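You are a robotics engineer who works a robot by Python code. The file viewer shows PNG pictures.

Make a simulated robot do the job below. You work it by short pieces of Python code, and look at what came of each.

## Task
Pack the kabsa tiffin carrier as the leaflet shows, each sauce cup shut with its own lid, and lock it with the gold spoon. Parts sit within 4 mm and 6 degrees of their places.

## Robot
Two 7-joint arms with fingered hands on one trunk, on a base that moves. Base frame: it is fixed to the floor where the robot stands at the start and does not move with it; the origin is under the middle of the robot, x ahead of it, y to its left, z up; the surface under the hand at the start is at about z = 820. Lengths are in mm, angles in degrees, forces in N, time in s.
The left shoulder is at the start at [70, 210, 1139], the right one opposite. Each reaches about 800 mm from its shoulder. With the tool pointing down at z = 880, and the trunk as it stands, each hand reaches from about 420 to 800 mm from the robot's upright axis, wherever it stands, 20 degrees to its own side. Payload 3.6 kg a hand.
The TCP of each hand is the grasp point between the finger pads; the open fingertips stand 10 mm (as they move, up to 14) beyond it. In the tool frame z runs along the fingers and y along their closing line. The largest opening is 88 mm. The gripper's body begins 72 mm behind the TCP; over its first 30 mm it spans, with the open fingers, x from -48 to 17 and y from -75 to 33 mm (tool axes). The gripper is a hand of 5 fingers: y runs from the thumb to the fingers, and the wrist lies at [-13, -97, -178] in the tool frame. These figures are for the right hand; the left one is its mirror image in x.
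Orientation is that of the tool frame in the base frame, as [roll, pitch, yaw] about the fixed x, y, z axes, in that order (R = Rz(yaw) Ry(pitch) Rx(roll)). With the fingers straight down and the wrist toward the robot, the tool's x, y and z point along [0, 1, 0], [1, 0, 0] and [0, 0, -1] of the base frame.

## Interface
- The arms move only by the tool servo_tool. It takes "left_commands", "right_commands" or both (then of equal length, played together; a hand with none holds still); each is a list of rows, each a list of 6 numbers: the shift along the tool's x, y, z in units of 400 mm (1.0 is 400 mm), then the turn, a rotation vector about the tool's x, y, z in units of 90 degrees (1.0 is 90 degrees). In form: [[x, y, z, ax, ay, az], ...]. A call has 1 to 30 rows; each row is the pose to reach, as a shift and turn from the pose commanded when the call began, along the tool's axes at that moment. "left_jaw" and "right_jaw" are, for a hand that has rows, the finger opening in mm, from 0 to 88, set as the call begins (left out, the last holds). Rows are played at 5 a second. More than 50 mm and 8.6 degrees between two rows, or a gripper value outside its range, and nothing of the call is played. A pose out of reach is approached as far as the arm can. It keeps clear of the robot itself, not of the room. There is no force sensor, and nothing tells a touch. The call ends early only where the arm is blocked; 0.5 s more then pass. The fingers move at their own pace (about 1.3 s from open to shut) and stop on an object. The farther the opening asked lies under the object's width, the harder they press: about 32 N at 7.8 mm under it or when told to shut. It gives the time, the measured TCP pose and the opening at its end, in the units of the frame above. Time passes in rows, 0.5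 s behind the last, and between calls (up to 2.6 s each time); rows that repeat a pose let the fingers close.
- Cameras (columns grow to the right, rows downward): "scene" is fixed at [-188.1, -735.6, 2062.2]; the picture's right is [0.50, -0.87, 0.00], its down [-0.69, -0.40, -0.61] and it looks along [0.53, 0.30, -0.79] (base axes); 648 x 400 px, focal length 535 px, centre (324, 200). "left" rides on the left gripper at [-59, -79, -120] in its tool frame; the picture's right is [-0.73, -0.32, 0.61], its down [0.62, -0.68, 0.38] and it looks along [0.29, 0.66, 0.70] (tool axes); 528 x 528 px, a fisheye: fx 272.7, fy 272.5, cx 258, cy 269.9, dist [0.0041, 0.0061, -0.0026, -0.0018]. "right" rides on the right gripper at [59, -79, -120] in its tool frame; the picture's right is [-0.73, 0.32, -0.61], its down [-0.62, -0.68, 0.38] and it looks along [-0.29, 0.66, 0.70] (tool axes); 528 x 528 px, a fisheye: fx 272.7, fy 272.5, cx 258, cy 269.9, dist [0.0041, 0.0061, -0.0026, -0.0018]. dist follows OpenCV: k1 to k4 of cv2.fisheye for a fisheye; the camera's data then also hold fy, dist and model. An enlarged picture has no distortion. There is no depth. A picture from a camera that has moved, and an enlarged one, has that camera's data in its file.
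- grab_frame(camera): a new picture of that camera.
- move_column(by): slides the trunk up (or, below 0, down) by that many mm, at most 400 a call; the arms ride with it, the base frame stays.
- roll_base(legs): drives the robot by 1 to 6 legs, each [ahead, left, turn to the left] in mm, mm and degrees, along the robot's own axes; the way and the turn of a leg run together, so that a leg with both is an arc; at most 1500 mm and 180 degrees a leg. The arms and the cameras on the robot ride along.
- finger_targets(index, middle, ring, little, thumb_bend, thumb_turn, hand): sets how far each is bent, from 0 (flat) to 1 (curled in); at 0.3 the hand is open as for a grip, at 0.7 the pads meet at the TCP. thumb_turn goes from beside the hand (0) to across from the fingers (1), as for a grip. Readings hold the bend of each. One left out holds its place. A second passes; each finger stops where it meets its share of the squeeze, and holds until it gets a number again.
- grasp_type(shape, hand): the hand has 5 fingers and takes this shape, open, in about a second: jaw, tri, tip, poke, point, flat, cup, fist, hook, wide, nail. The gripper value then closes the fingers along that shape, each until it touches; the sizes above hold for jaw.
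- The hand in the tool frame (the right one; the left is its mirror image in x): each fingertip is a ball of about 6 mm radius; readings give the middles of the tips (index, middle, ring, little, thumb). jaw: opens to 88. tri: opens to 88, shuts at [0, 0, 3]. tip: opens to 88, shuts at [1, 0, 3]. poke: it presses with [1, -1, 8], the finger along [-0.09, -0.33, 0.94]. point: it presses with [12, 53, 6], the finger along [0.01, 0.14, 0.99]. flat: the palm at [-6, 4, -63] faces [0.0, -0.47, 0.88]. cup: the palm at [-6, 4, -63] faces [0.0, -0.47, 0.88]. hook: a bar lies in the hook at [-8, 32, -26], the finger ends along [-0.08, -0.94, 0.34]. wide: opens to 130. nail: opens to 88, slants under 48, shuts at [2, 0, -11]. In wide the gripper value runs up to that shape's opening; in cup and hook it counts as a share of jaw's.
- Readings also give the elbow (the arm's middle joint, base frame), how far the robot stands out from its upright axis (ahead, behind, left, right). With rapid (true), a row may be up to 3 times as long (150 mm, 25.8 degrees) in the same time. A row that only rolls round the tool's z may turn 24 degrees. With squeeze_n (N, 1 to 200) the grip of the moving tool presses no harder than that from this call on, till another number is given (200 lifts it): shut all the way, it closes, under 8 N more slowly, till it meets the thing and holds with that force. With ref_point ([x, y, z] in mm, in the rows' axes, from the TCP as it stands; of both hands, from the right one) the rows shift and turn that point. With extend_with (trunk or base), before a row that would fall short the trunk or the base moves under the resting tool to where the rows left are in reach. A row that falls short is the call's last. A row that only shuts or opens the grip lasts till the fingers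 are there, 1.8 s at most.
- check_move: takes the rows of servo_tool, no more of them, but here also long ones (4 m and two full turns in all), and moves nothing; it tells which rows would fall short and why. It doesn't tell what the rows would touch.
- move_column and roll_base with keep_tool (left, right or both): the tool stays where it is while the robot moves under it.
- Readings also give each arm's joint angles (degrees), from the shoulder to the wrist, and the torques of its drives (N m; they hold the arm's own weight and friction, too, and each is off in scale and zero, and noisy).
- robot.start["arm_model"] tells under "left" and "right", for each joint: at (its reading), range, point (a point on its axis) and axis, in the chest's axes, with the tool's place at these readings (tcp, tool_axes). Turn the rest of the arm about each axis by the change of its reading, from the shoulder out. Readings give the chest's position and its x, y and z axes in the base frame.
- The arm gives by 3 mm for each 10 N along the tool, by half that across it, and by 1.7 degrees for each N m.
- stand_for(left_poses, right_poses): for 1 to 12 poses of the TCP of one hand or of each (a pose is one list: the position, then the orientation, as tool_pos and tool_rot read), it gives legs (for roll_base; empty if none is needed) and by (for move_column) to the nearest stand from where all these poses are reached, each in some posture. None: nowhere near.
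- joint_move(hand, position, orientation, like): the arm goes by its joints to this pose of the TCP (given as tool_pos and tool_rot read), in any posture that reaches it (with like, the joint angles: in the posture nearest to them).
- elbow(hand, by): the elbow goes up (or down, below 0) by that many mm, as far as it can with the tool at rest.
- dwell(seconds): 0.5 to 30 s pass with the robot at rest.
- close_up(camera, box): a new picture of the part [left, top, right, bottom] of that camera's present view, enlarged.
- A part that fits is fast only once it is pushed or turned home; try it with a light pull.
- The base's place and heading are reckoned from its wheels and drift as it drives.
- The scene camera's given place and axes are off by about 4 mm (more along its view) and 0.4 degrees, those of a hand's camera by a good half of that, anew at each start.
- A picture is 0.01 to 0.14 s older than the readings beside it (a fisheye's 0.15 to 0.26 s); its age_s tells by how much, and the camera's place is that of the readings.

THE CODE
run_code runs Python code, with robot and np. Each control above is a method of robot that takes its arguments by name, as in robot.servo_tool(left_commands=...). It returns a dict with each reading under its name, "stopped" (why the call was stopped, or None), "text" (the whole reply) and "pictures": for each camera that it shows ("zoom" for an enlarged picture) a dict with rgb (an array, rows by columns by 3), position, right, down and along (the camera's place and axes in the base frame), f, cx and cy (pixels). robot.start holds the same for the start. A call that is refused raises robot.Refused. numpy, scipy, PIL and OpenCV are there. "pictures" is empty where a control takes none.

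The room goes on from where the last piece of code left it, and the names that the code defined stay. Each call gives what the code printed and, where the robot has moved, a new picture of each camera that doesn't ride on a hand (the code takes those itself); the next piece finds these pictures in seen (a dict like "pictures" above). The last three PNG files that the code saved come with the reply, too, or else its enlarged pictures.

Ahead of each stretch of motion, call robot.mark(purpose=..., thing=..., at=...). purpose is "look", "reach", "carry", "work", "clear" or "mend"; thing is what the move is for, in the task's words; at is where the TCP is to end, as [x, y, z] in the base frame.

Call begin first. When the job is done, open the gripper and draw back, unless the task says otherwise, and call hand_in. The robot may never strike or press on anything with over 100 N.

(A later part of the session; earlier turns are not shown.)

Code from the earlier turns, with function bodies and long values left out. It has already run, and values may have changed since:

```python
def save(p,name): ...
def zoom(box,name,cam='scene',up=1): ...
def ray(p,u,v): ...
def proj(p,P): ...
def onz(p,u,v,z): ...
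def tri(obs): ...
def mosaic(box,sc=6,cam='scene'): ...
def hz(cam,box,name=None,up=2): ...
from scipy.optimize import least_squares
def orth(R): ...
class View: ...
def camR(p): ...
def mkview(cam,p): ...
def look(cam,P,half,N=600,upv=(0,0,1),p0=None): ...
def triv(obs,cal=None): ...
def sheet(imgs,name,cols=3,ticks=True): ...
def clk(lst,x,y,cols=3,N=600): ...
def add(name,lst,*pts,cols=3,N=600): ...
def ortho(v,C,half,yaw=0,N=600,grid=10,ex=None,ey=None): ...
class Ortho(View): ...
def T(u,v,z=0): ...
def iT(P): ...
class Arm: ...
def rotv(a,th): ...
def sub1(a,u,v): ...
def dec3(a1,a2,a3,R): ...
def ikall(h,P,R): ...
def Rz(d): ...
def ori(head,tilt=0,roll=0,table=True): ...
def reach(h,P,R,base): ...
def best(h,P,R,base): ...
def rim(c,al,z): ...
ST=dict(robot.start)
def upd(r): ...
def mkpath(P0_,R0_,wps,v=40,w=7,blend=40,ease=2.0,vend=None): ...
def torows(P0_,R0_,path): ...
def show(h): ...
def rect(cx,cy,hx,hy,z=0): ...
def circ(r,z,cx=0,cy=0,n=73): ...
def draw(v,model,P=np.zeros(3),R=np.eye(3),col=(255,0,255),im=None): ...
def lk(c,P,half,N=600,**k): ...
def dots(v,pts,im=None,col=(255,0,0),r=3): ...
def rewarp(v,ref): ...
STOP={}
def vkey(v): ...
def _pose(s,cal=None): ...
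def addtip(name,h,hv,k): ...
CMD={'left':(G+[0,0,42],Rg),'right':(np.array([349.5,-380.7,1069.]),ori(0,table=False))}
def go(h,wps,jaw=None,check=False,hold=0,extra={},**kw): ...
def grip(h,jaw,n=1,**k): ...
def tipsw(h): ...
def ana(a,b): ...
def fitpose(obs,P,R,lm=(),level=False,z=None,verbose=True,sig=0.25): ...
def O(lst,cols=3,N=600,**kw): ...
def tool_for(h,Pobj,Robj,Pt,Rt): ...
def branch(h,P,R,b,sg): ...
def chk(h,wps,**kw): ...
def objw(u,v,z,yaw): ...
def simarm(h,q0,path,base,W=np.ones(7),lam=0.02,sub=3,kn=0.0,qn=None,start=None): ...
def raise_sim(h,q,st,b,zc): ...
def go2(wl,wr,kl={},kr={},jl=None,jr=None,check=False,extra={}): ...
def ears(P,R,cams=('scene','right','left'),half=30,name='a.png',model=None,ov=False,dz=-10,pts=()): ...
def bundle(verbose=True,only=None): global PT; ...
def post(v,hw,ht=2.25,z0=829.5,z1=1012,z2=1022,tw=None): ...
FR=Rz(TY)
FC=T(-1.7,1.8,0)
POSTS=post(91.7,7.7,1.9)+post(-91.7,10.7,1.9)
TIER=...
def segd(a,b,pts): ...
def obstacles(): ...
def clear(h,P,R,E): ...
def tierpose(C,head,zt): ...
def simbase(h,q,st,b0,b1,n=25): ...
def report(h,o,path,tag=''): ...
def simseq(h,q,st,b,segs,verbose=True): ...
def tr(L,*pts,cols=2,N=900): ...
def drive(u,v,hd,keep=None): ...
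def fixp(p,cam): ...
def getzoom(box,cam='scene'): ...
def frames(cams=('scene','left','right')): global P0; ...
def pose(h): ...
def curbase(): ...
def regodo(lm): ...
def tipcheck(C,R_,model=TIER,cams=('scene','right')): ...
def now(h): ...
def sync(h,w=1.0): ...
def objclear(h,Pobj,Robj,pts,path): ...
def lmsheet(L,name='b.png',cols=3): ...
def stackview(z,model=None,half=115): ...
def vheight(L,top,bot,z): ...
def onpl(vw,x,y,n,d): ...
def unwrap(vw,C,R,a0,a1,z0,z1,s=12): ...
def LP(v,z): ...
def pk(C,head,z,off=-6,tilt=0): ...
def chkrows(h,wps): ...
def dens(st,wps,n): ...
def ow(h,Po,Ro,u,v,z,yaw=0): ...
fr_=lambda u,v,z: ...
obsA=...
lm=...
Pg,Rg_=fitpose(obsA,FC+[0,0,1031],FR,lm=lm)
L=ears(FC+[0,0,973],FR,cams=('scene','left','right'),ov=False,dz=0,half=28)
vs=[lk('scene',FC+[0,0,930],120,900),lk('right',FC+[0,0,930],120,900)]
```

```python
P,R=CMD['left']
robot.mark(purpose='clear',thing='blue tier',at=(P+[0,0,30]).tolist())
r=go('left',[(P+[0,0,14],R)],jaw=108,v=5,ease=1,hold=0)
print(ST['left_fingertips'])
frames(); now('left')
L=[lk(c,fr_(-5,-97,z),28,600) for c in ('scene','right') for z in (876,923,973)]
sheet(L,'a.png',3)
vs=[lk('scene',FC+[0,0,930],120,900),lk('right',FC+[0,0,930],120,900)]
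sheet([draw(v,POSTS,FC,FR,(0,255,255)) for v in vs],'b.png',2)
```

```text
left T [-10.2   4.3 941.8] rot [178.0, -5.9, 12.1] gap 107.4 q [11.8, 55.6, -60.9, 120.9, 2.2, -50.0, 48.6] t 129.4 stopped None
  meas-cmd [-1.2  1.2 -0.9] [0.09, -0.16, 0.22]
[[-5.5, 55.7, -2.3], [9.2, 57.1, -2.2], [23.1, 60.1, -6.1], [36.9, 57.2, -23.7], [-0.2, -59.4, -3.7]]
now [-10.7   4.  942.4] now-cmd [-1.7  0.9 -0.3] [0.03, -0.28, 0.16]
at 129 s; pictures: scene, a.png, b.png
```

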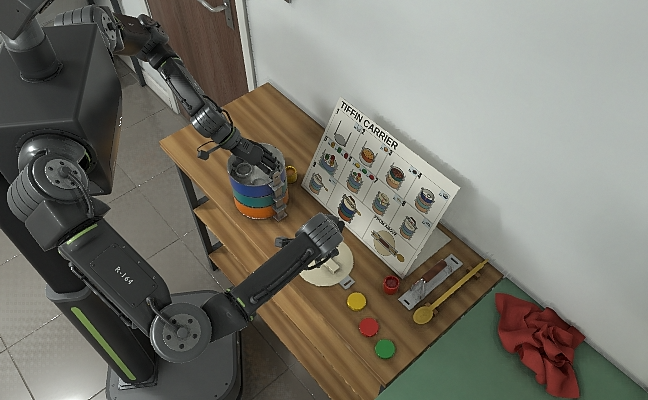

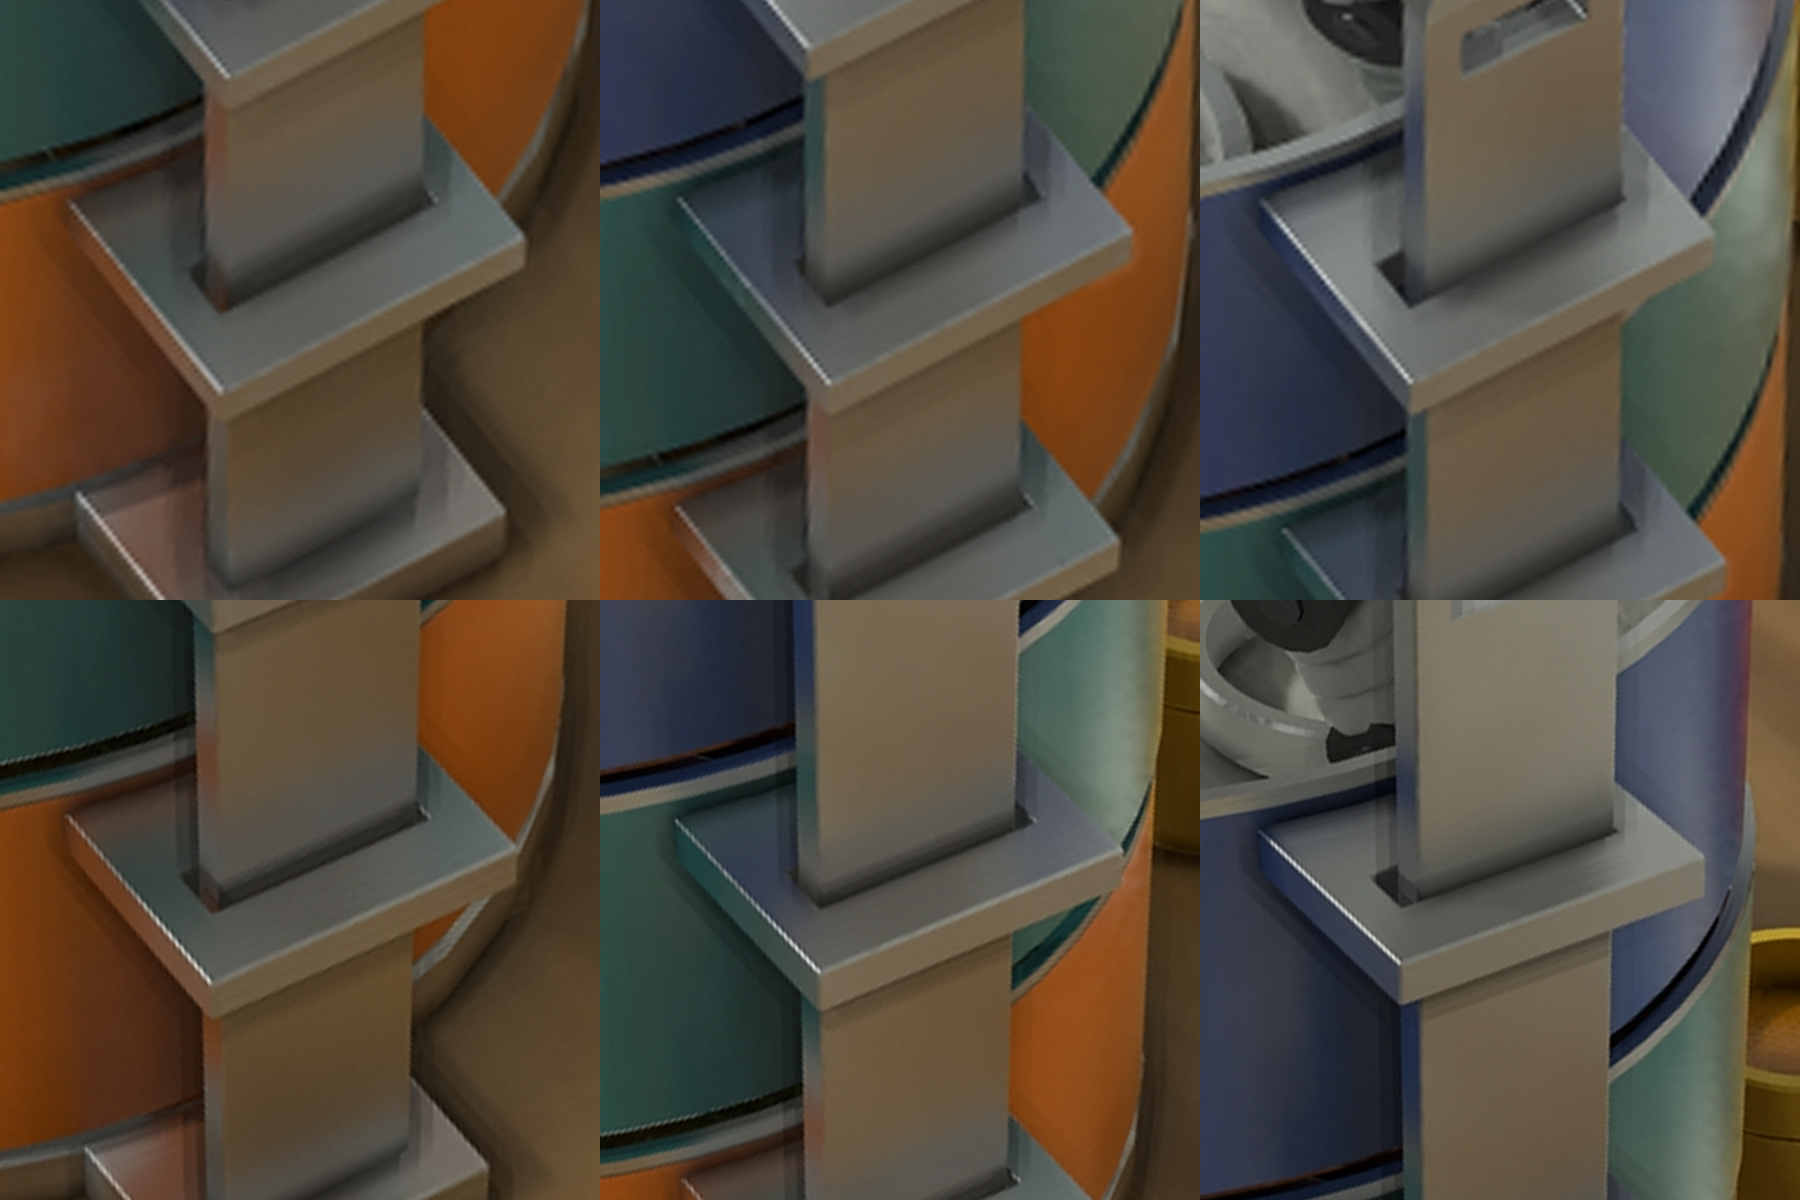

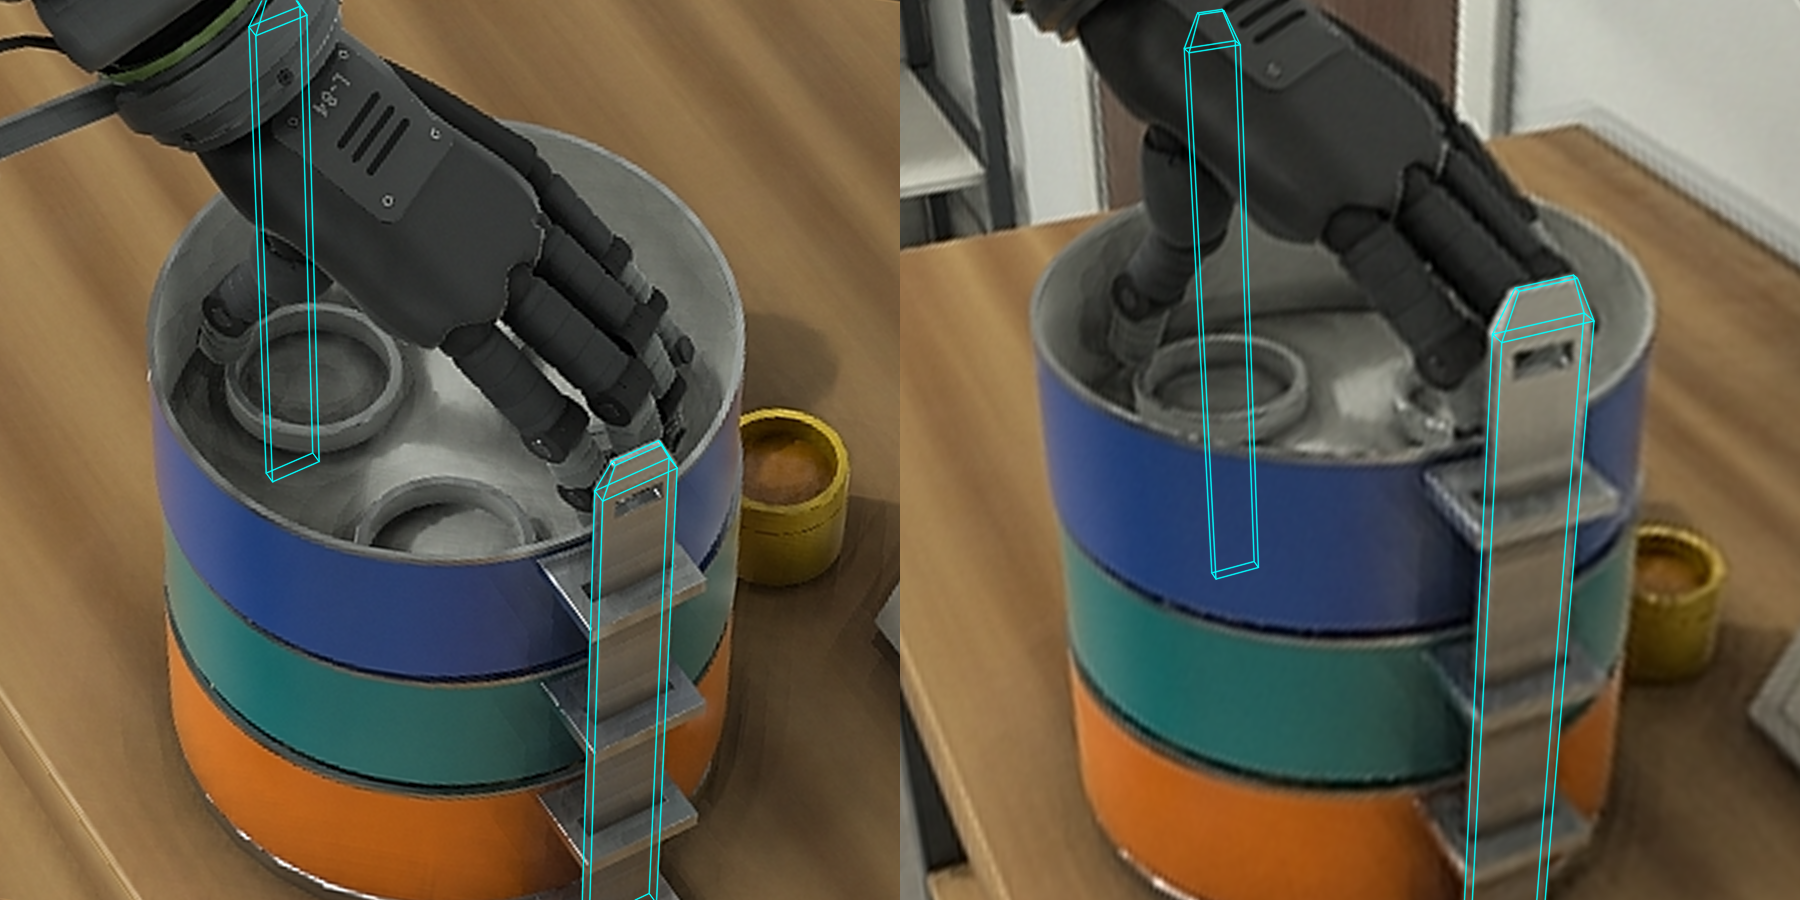

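```python
P,R=CMD['left']
w=[(T(-6,3,1003),ori(-63)),(T(62,8,1030),ori(-78)),(T(100,70,1005),ori(-105))]
print(chk('left',w,v=25,w=7,blend=25))
simseq('left',np.array(ST['left_joint angles']),CMD['left'],curbase(),[('c',w),('d',[(T(114,86,900),ori(-115)),(T(114,86,850),ori(-115))])]);
robot.mark(purpose='reach',thing='green sauce cup',at=T(114,86,852).tolist())
r=go('left',w,v=25,w=7,blend=25,jaw=96)
r=upd(robot.grasp_type(shape='tri',hand='left')); print(ST['left_fingertips'],ST['left_bend'],ST['left_finger_gap'])
frames(); now('left')
vs=[lk('scene',CMD['left'][0]+[0,0,60],130,900),lk('right',CMD['left'][0]+[0,0,60],130,900),lk('left',FC+[0,0,945],95,900),lk('left',T(112,45,845),80,900)]
sheet(vs,'a.png',2)
```

```text
every row is in reach
   c e0 m17(j4) dq17 c(25, ('flange', 'post'))
   d e0 m30(j6) dq7 c(83, ('palm', 'post')) [  31.   48.  -64.   59.  114.  -51. -101.]
left T [  99.    67.8 1003.3] rot [179.8, -0.3, -33.2] gap 96.4 q [38.7, 70.3, -66.6, 98.6, 105.2, -44.0, -63.7] t 132.3 stopped None
  meas-cmd [-1.  -2.2 -1.7] [-0.27, -0.24, 0.19]
[[-6.7, 50.0, 2.5], [7.4, 51.2, 2.5], [21.4, -5.9, -41.0], [29.7, -6.7, -48.0], [0.4, -50.4, 1.2]] [0.3, 0.3, 0.91, 0.93, 0.34, 0.97] 83.1
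now [  99.9   68.5 1003.9] now-cmd [-0.1 -1.5 -1.1] [-0.15, -0.24, 0.16]
at 133 s; pictures: scene, a.png
```

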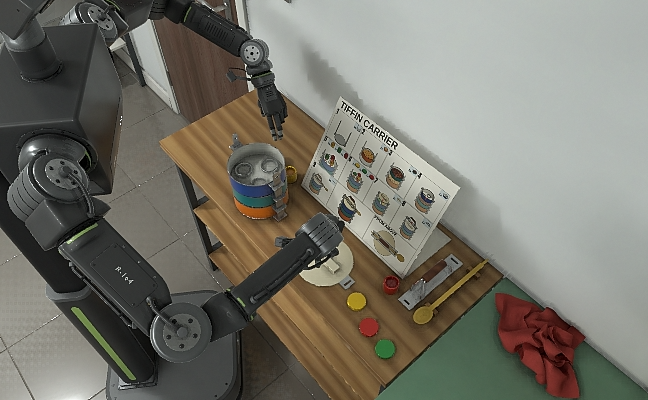

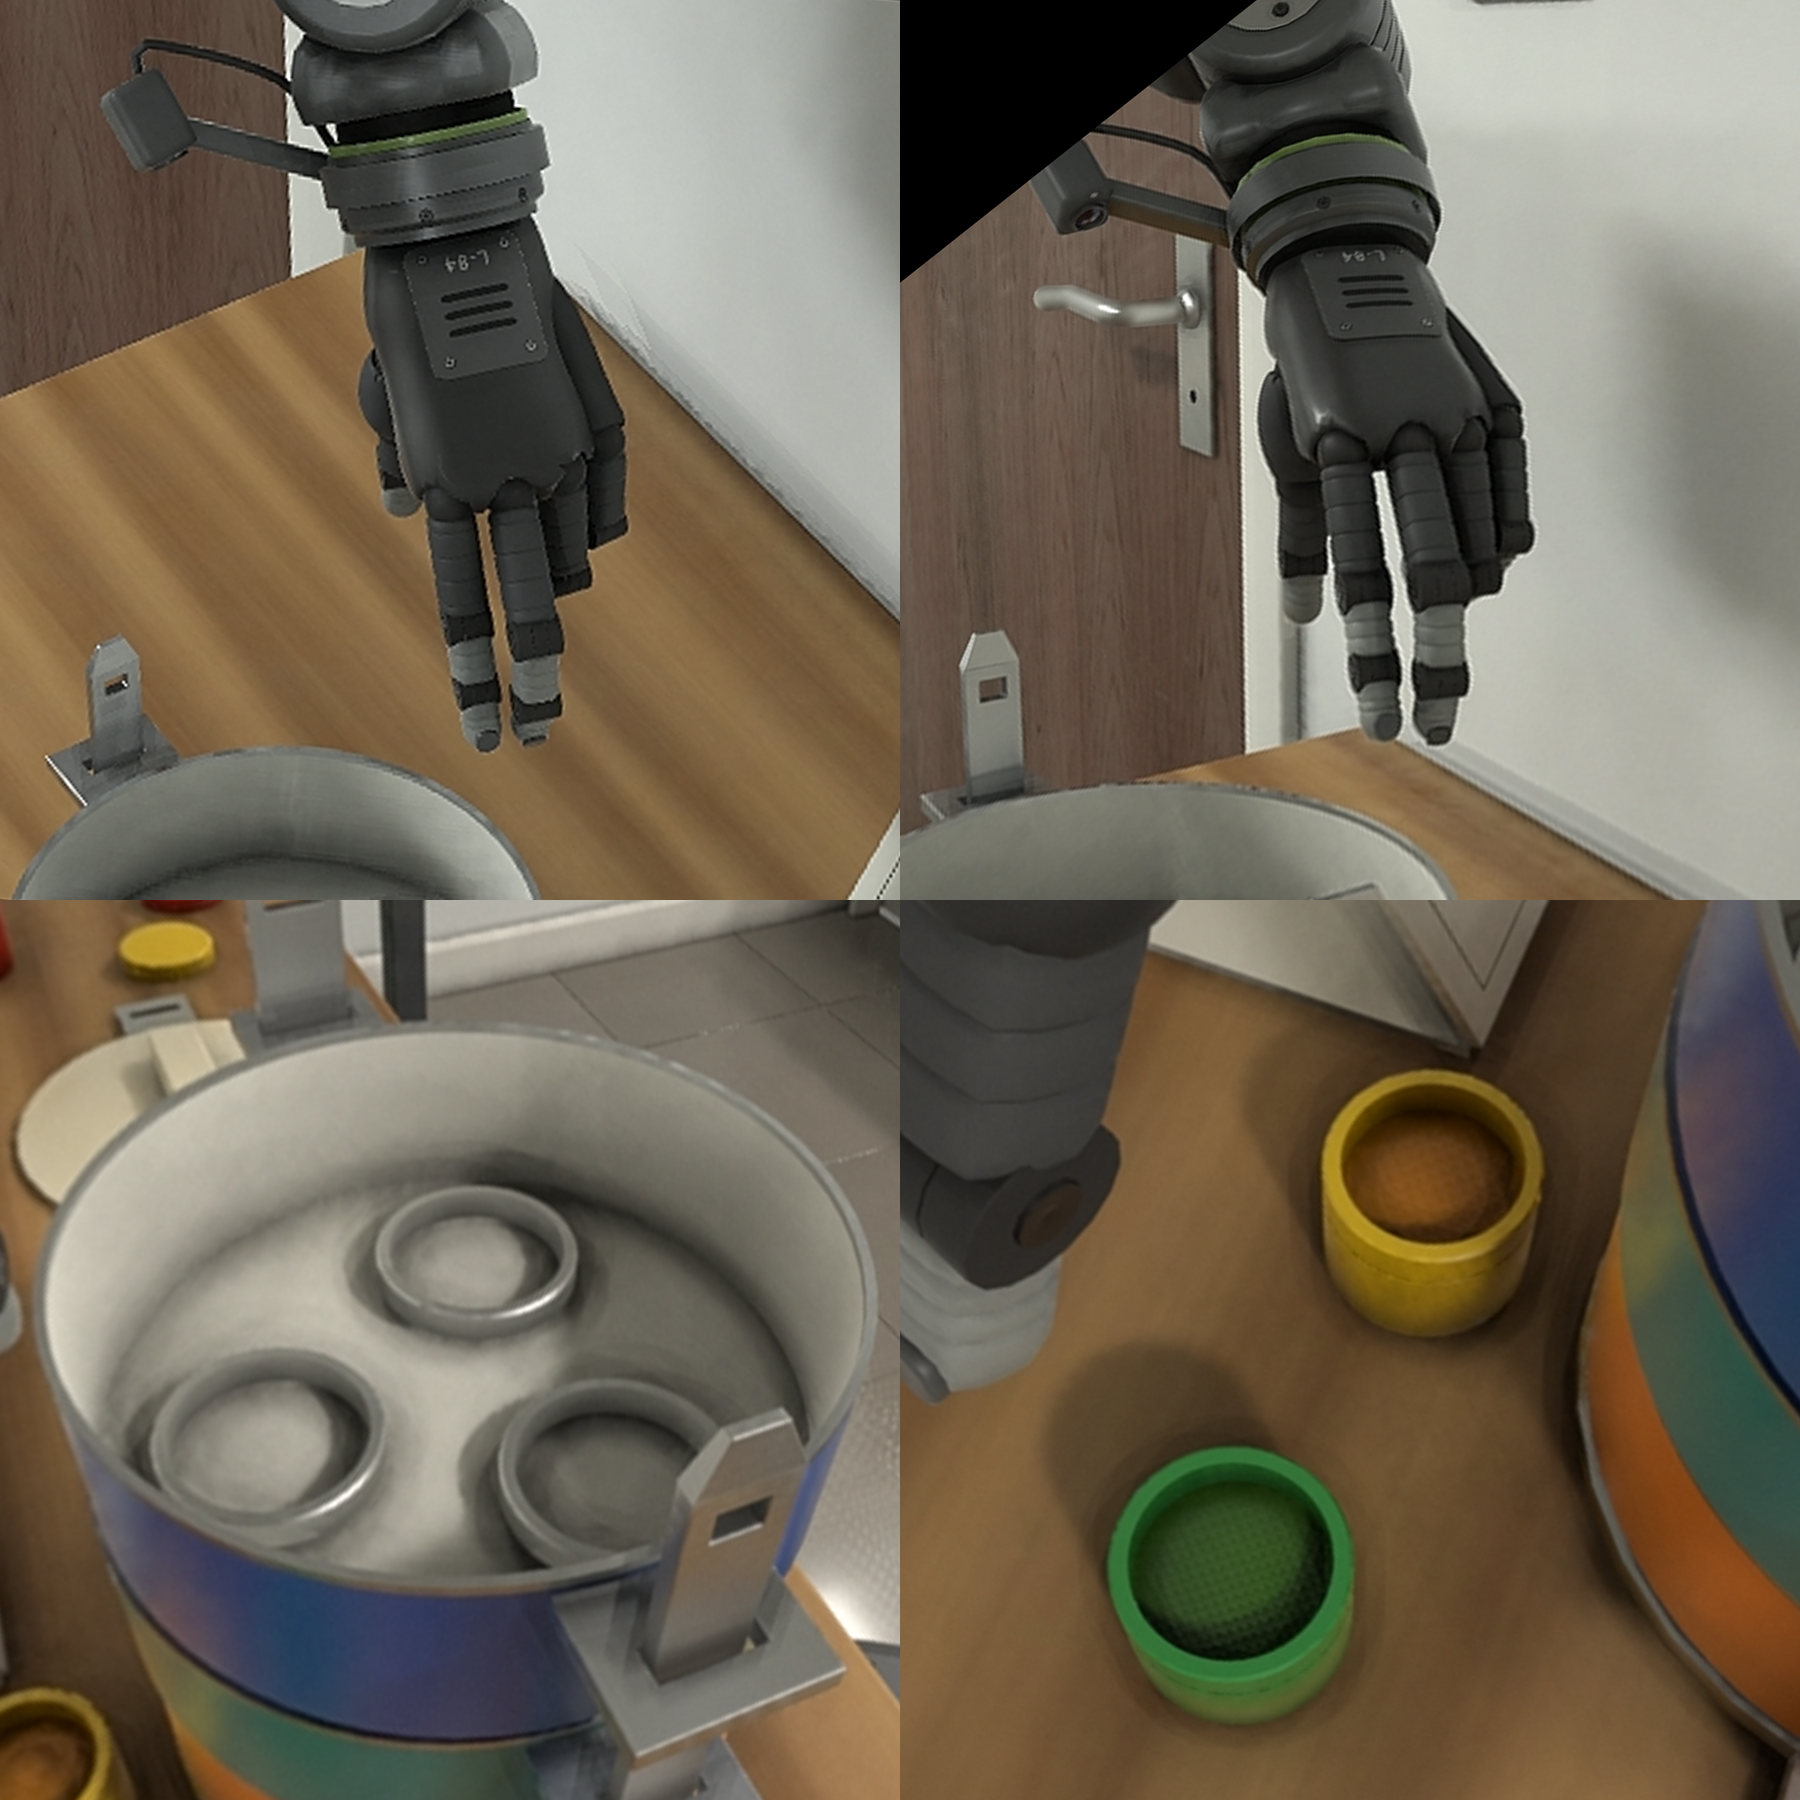

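```python
RG={'red':(39,0),'green':(-19.5,33.8),'yellow':(-19.5,-33.8)}
L=[lk(c,fr_(*RG[k],938),30,600) for c in ('scene','left','right') for k in RG]
sheet(L,'a.png',3)
L2=[lk('left',T(114,86,845),32,600),lk('left',T(110,5,845),32,600),lk('scene',T(110,5,845),32,600),lk('left',fr_(0,93,995),36,600),lk('scene',fr_(0,93,995),36,600),lk('left',PT['leaf_bl'],25,600)]
sheet(L2,'b.png',3)
```

```text
at 133 s; pictures: a.png, b.png
```

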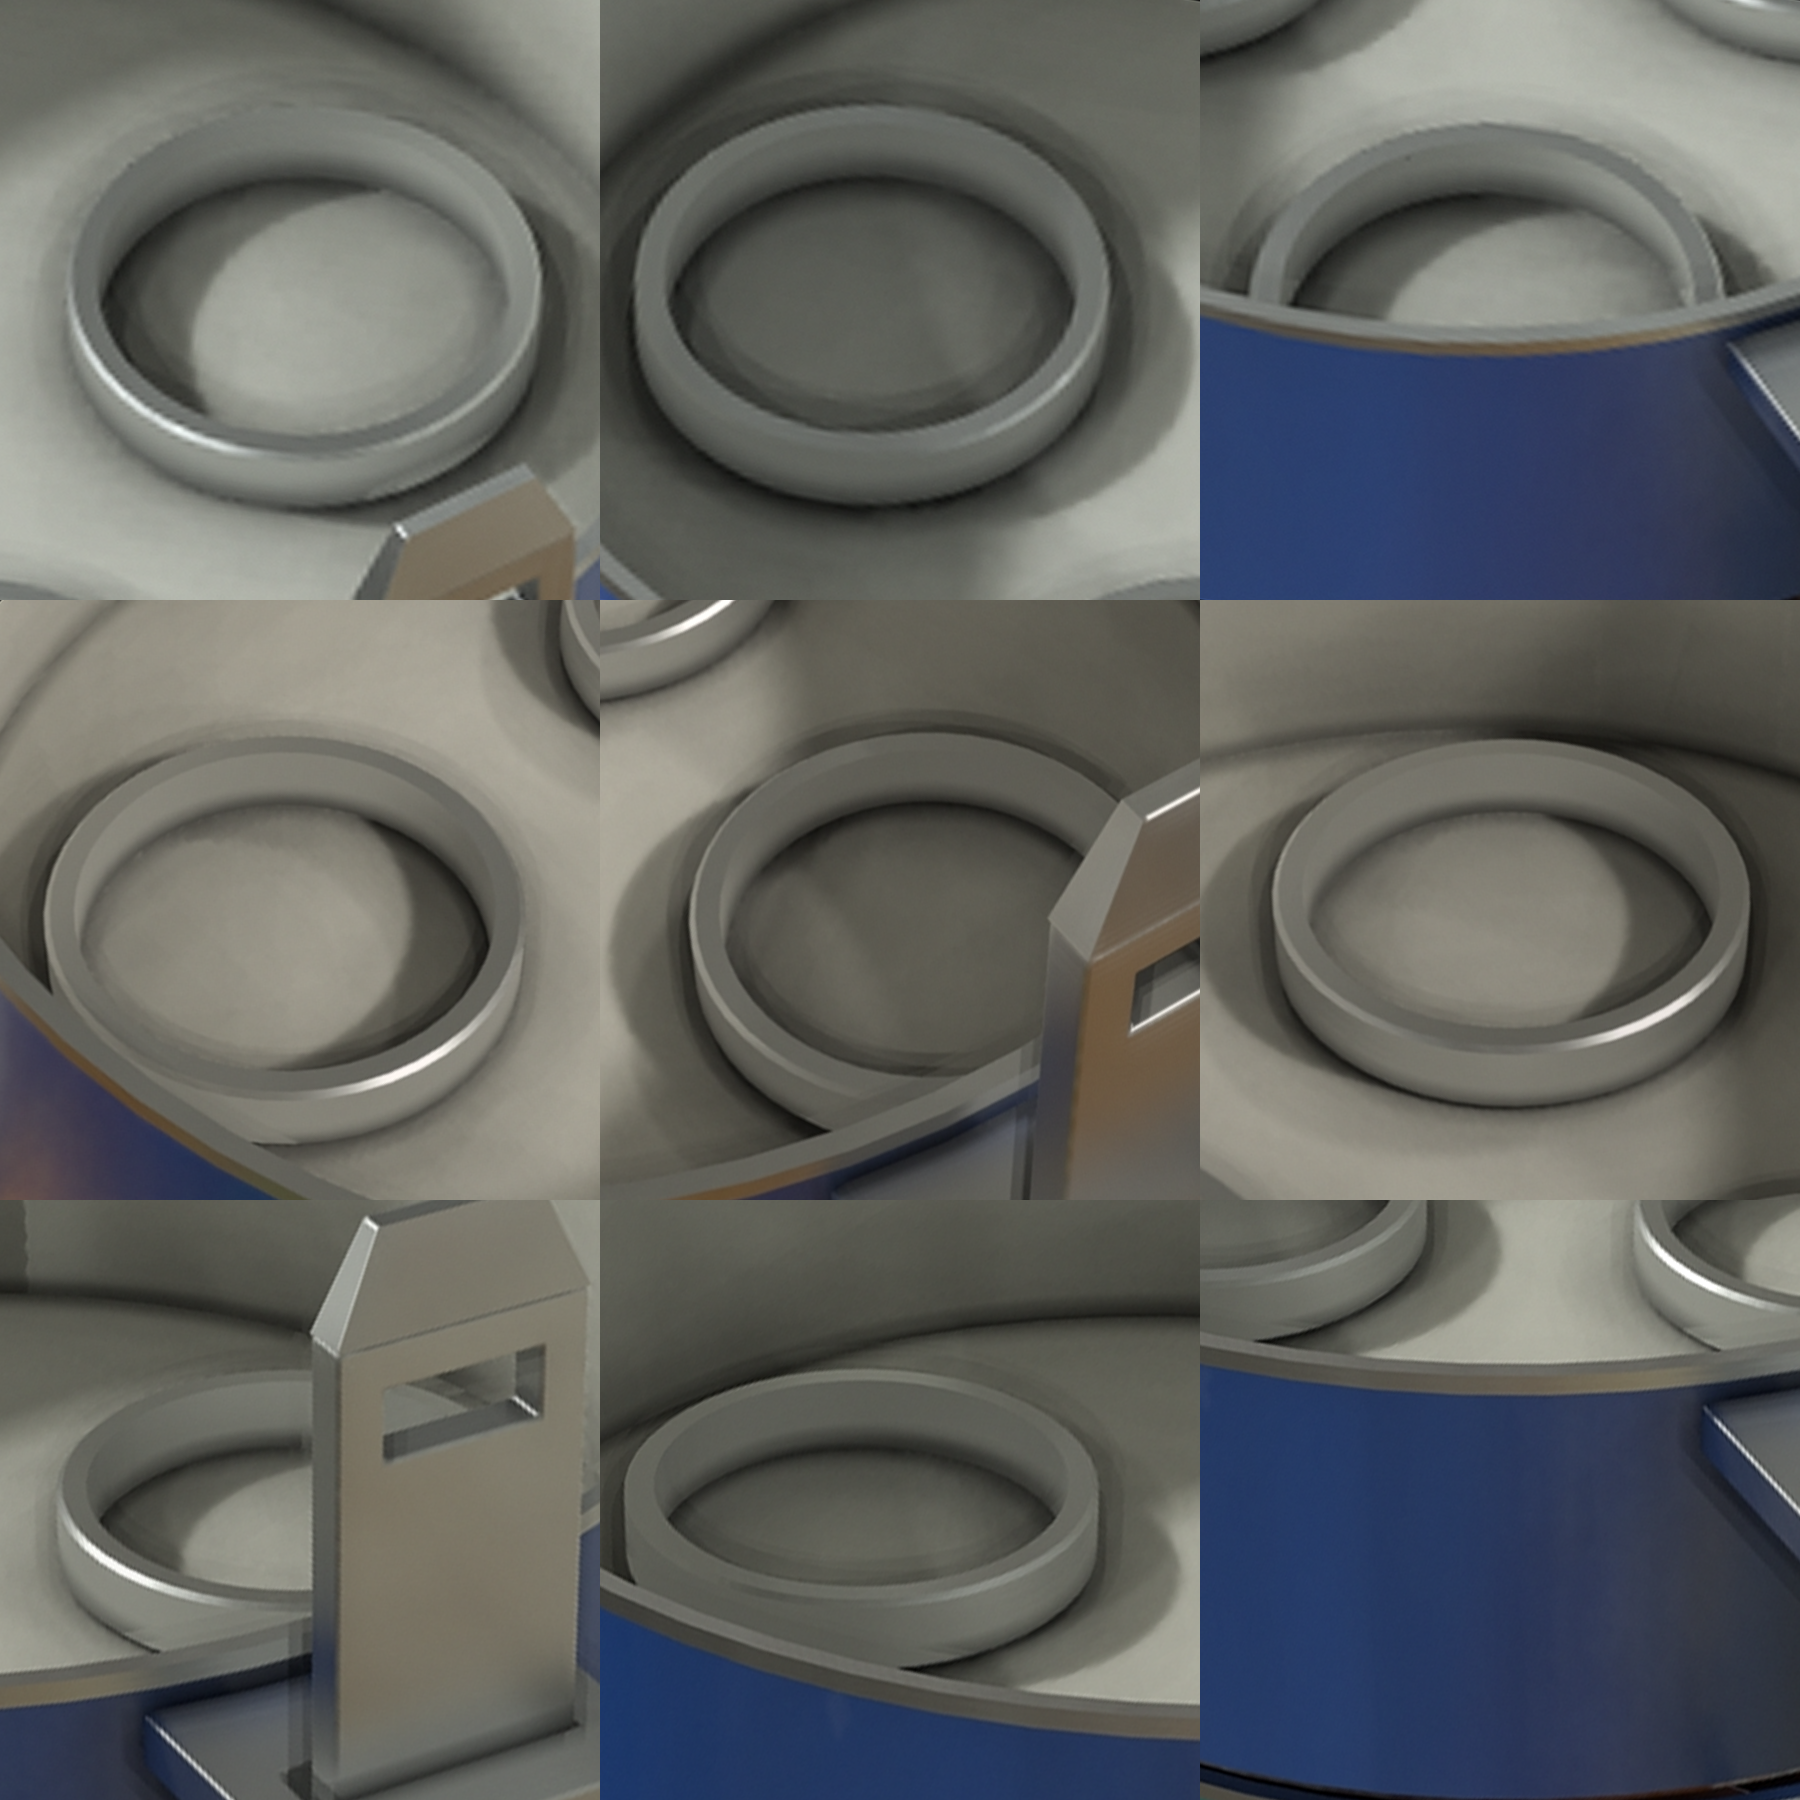

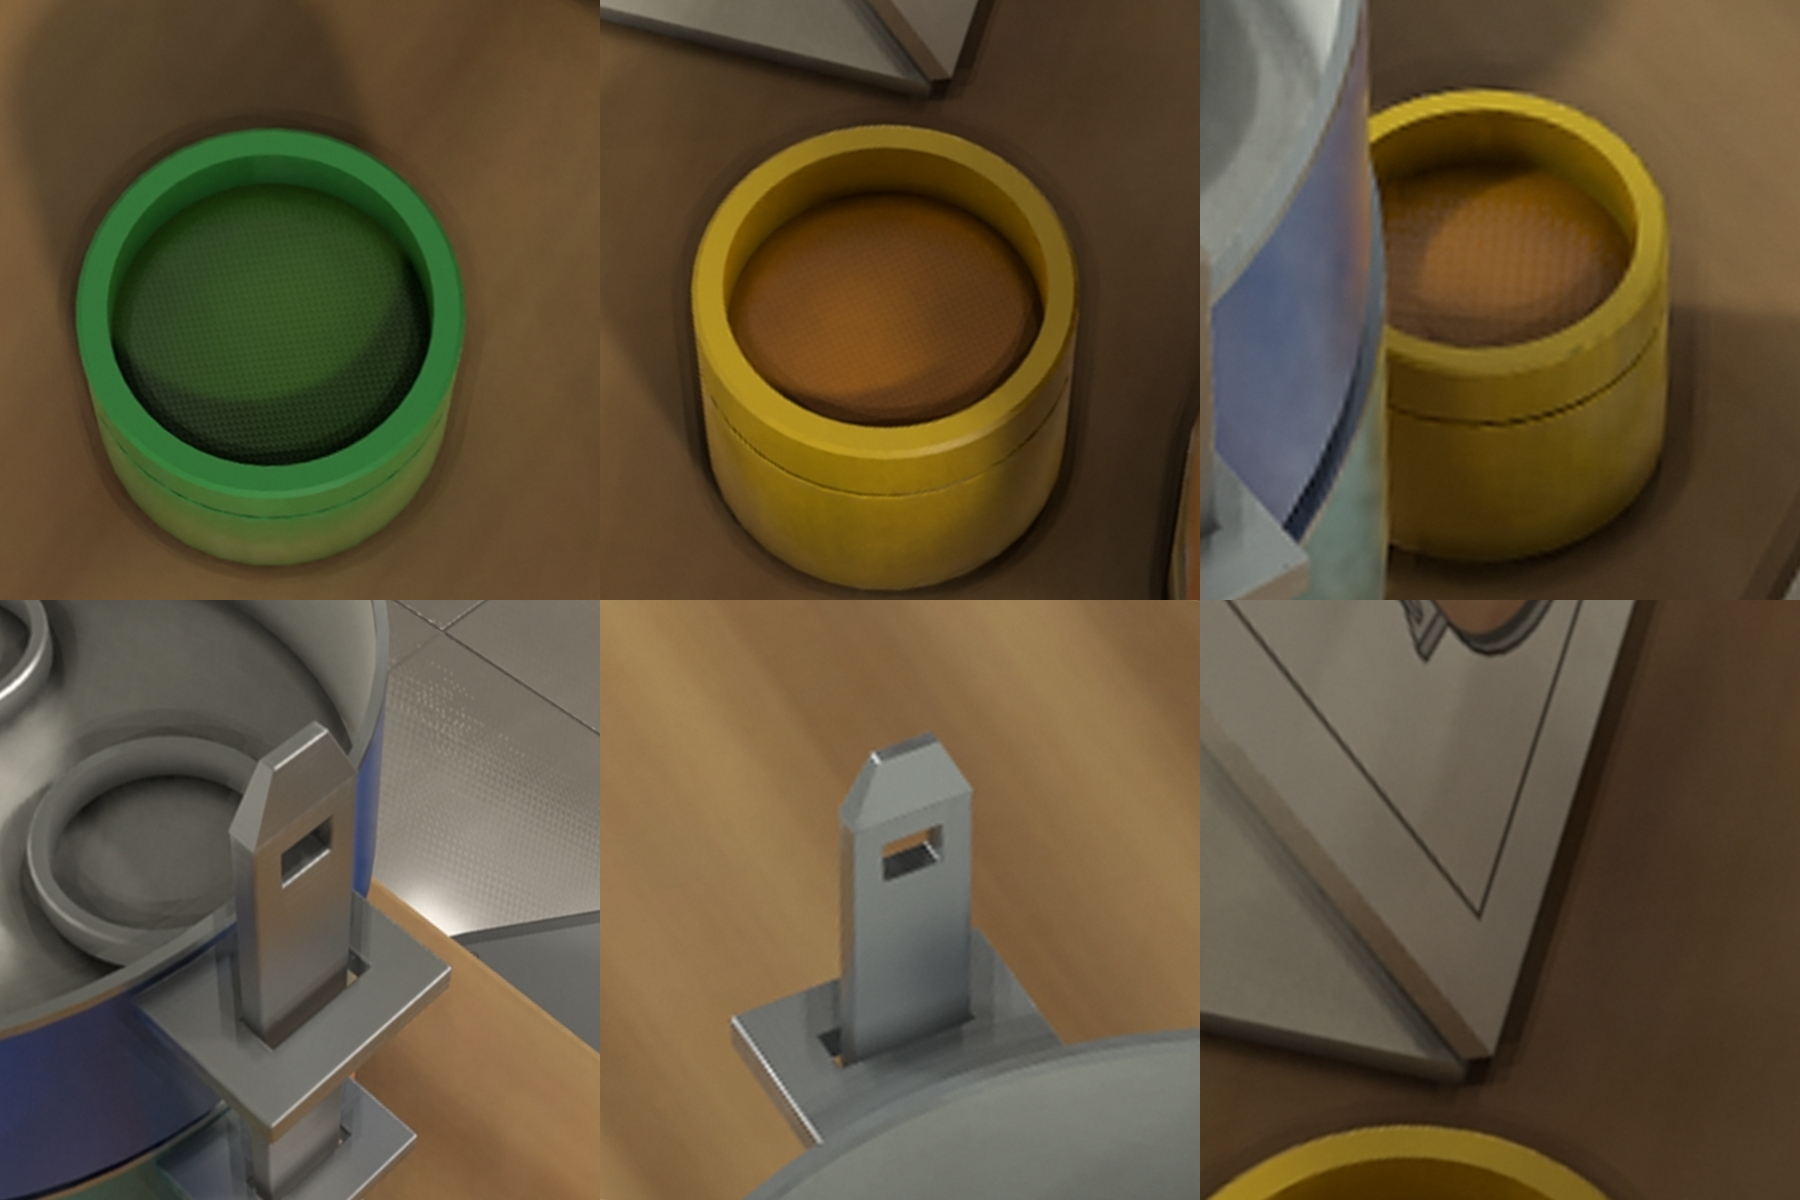

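```python
def fitc(par,circs,lm=(),pri={},verbose=True,sig=0.2,pts=()):
    "par: dict of start values (table coords); circs: [(cu,cv,z,r,[(view,x,y)..])] names or numbers or lambdas; pts: [(fn(d)->world,(view,x,y))]"
    names=list(par); allo=[o for c in circs for o in c[4]]+[o for _,o in lm]+[o for _,o in pts]
    keys=sorted({vkey(o[0]) for o in allo if o[0].cam!='scene'})
    g=lambda a,d: d[a] if isinstance(a,str) else a(d) if callable(a) else a
    def res(x):
        d=dict(zip(names,x)); out=[]
        for i,k in enumerate(keys): STOP[k]=x[len(names)+6*i:len(names)+6*i+6].copy()
        for cu,cv,z,r,ob in circs:
            C=T(g(cu,d),g(cv,d),g(z,d)); rr=g(r,d)
            for v,a,b in ob:
                o,dr=v.ray(a,b); X=o+dr*(C[2]-o[2])/dr[2]; n=X-C; l=np.linalg.norm(n); n/=l
                out.append((l-rr)*abs(dr[2])/np.hypot(dr[2],n@dr)/sig)
        for m,(v,a,b) in list(lm)+[(f(d),o) for f,o in pts]:
            X=PT[m] if isinstance(m,str) else m; out+=list((v.proj(X).ravel()-[a,b])*np.linalg.norm(X-v.pos0)/v.f/sig)
        n0=len(out); out+=[(d[k]-par[k])/pri.get(k,100) for k in names]
        return np.r_[out,x[len(names):]/np.tile([1,1,1,.12,.12,.12],len(keys))]
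    s=least_squares(res,np.r_[list(par.values()),np.zeros(6*len(keys))]); res(s.x); d=dict(zip(names,map(float,s.x)))
    if verbose:
        sd=np.sqrt(np.diag(np.linalg.inv(s.jac.T@s.jac)))
        print(' '.join('%s=%.1f(%.1f)'%(k,d[k],e) for k,e in zip(names,sd))); n=len(s.fun)-len(names)-6*len(keys)
        print(' res',np.round(s.fun[:n]*sig,1).tolist(),[(k[0],np.round(STOP[k],2).tolist()) for k in keys])
    return d
def C_(Ls,*p,cols=3,N=600): return [clk(Ls,x,y,cols,N) for x,y in p]
par=dict(ru=37,rv=2,gu=-21,gv=35,yu=-21,yv=-32,zt=940,zf=932,ro=23.7,ri=20.7,cgu=114,cgv=86,cyu=110,cyv=5,zc=856,co=20,ci=17,zs=846,zb=822.5)
ch=lambda k,dz:(lambda d:d[k]+dz)
circs=[('ru','rv',ch('zt',-.3),'ro',C_(L,(68,290),(305,102),(542,280),(45,915),(285,736),(525,915))),
('ru','rv','zt','ri',C_(L,(305,436),(98,285),(510,285),(285,1070),(76,912),(494,912))),
('ru','rv','zf','ri',C_(L,(305,177),(285,803))),('ru','rv','zf','ro',C_(L,(305,507),(285,1145))),
('gu','gv',ch('zt',-.3),'ro',C_(L,(635,290),(872,104),(1110,285),(690,915),(930,732),(625,1490),(862,1369),(1099,1490))),
('gu','gv','zt','ri',C_(L,(872,432),(930,1077),(721,912),(862,1586))),
('gu','gv','zf','ri',C_(L,(872,176),(930,800),(862,1446))),('gu','gv','zf','ro',C_(L,(872,505))),
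('yu','yv',ch('zt',-.3),'ro',C_(L,(1485,123),(1251,290),(1722,292),(1273,895),(1511,739),(1750,895))),
('yu','yv','zt','ri',C_(L,(1511,1027),(1305,893),(1719,893))),('yu','yv','zf','ri',C_(L,(1485,194),(1511,808))),('yu','yv','zf','ro',C_(L,(1511,1105))),
('cgu','cgv',ch('zc',-.5),'co',C_(L2,(77,315),(271,128),(466,315))),('cgu','cgv','zc','ci',C_(L2,(108,310),(271,155),(433,310),(271,465))),
('cgu','cgv','zs','co',C_(L2,(275,517))),('cgu','cgv','zb','co',C_(L2,(275,565))),
('cyu','cyv',ch('zc',-.5),'co',C_(L2,(692,290),(885,125),(1078,295),(1480,89),(1670,235))),('cyu','cyv','zc','ci',C_(L2,(723,288),(885,147),(1046,290),(885,427),(1480,109),(1636,228),(1480,348))),
('cyu','cyv','zs','co',C_(L2,(885,495),(1480,426))),('cyu','cyv','zb','co',C_(L2,(885,590),(1480,561)))]
lm=[(fr_(7.7,93.6,1013.2),clk(L2,253,853)),(fr_(-7.7,93.6,1013.2),clk(L2,355,772)),(fr_(7.7,89.8,1013.2),clk(L2,230,833)),(fr_(-10.7,-93.6,1013.2),clk(L,341,1355)),(fr_(10.7,-93.6,1013.2),clk(L,588,1287))]
d=fitc(par,circs,lm); GEO=dict(d)
```

```text
ru=38.3(0.1) rv=2.7(0.2) gu=-23.1(0.1) gv=38.2(0.2) yu=-23.3(0.2) yv=-32.9(0.2) zt=939.8(0.2) zf=932.3(0.2) ro=23.7(0.1) ri=20.6(0.1) cgu=113.5(0.2) cgv=89.7(0.3) cyu=109.5(0.2) cyv=7.8(0.3) zc=854.5(0.4) co=20.0(0.1) ci=16.7(0.1) zs=845.7(0.4) zb=822.9(0.4)
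 res [-0.1, 0.2, 0.1, -0.0, -0.1, 0.0, 0.2, 0.0, 0.0, -0.0, 0.0, 0.1, -0.2, 0.1, -0.1, 0.1, -0.0, -0.1, 0.2, -0.1, 0.0, 0.1, 0.1, -0.0, -0.1, -0.0, -0.0, -0.1, -0.2, 0.0, -0.1, -0.2, 0.0, -0.1, -0.1, 0.1, -0.2, 0.0, 0.1, 0.0, 0.0, -0.1, 0.1, -0.1, -0.0, -0.0, 0.1, 0.1, 0.1, -0.0, 0.0, -0.0, 0.0, -0.0, -0.0, -0.1, -0.0, 0.1, 0.0, 0.1, -0.1, 0.0, -0.0, -0.2, 0.0, -0.1, 0.1, 0.1, -0.1, 0.1, -0.1, 0.0, 0.3, -0.1, -0.1, -0.0, -0.0, -0.1, -0.1] [('left', [0.18, -0.74, 0.9, 0.08, -0.01, -0.02]), ('right', [0.4, -0.54, 0.22, -0.03, 0.1, 0.0])]
at 133 s; pictures: none, as the robot has not moved
```

```python
Ph,Rh=now('left')
feat={'ringPIP':((570,578),(1484,578)),'litPIP':((607,528),(1515,535)),'idxPIP':((468,625),(1363,590)),'midPIP':((535,632),(1440,585)),'idxDIP':((476,690),(1374,668)),'midDIP':((536,706),(1441,678)),'idxMCP':((449,497),(1343,447)),'midMCP':((513,492),(1411,443)),'litMCP':((604,430),(1506,422)),'idxtip':((481,730),(1382,720)),'thumbtip':((402,497),(1300,603)),'thumbIP':((393,468),(1302,562)),'cam':((150,120),(1068,188))}
for k,(a,b_) in feat.items():
    X,e=triv([clk(vs,*a,2,900),clk(vs,*b_,2,900)]); print(k,np.round(Rh.T@(X-Ph),1),e)
print(ST['left_fingertips'])
```

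```text
now [  99.9   68.5 1003.9] now-cmd [-0.1 -1.5 -1.1] [-0.15, -0.24, 0.16]
ringPIP [ 28.3  30.1 -29.8] [1.96, 1.96]
litPIP [ 41.4  22.6 -39.1] [1.27, 1.27]
idxPIP [ -8.8  41.5 -33.1] [0.22, 0.22]
midPIP [  8.   53.6 -36.4] [0.42, 0.42]
idxDIP [ -8.4  48.8 -13.4] [0.11, 0.11]
midDIP [  6.3  59.7 -12.8] [0.33, 0.33]
idxMCP [ -9.1  25.2 -68.9] [0.27, 0.27]
midMCP [  8.7  29.8 -69.8] [0.09, 0.09]
litMCP [ 42.3  14.2 -70.3] [0.65, 0.65]
idxtip [-7.6 52.   0.2] [0.46, 0.46]
thumbtip [ -1.1 -47.3  -1.6] [0.39, 0.39]
thumbIP [ -2.6 -45.4 -15.9] [1.31, 1.31]
cam [ -63.3  -88.9 -132. ] [0.94, 0.94]
[[-6.7, 50.0, 2.5], [7.4, 51.2, 2.5], [21.4, -5.9, -41.0], [29.7, -6.7, -48.0], [0.4, -50.4, 1.2]]
at 133 s; pictures: none, as the robot has not moved
```

```python
CG=T(113.5,89.7,854.5); CY=T(109.5,7.8,854.5)
RING={'red':T(38.3,2.7,932.3),'green':T(-23.1,38.2,932.3),'yellow':T(-23.3,-32.9,932.3)}
sync('left',0.6)
Rk=ori(-120); Pk=CG-[0,0,4]
w=[(Pk+[0,0,60],Rk),(Pk,Rk)]
print(chk('left',w,v=22))
robot.mark(purpose='reach',thing='green sauce cup',at=Pk.tolist())
r=go('left',w,jaw=58,v=22,blend=25,ease=2.5)
frames(); now('left'); print(ST['left_fingertips']); tw=tipsw('left'); print(iT(tw))
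CUP=[circ(20,0),circ(16.7,0),circ(20,-32)]
vs=[lk('left',CG,55,900),lk('scene',CG+[0,0,80],130,900)]
sheet([dots(v,tw,draw(v,CUP,CG)) for v in vs],'a.png',2)
```

```text
now [  99.9   68.5 1003.9] now-cmd [-0.1 -1.5 -1.1] [-0.15, -0.24, 0.16]
every row is in reach
left T [113.3  89.6 850.5] rot [-179.8, 0.1, -48.4] gap 58.9 q [32.5, 47.6, -65.6, 57.4, 114.4, -54.7, -105.9] t 135.8 stopped None
  meas-cmd [-0.2 -0.1  0. ] [0.22, -0.01, -0.01]
now [113.3  89.2 851.8] now-cmd [-0.2 -0.5  1.3] [0.26, -0.05, -0.01]
[[-7.0, 35.2, 2.2], [7.8, 34.9, 2.8], [21.3, -6.2, -47.1], [29.8, -7.0, -51.6], [0.4, -35.0, 3.6]]
[[ 89.6  62.6 848.2]
 [102.6  55.5 847.6]
 [134.8  84.1 897.6]
 [142.6  80.6 902.1]
 [131.1 119.7 847. ]]
at 136 s; pictures: scene, a.png
```

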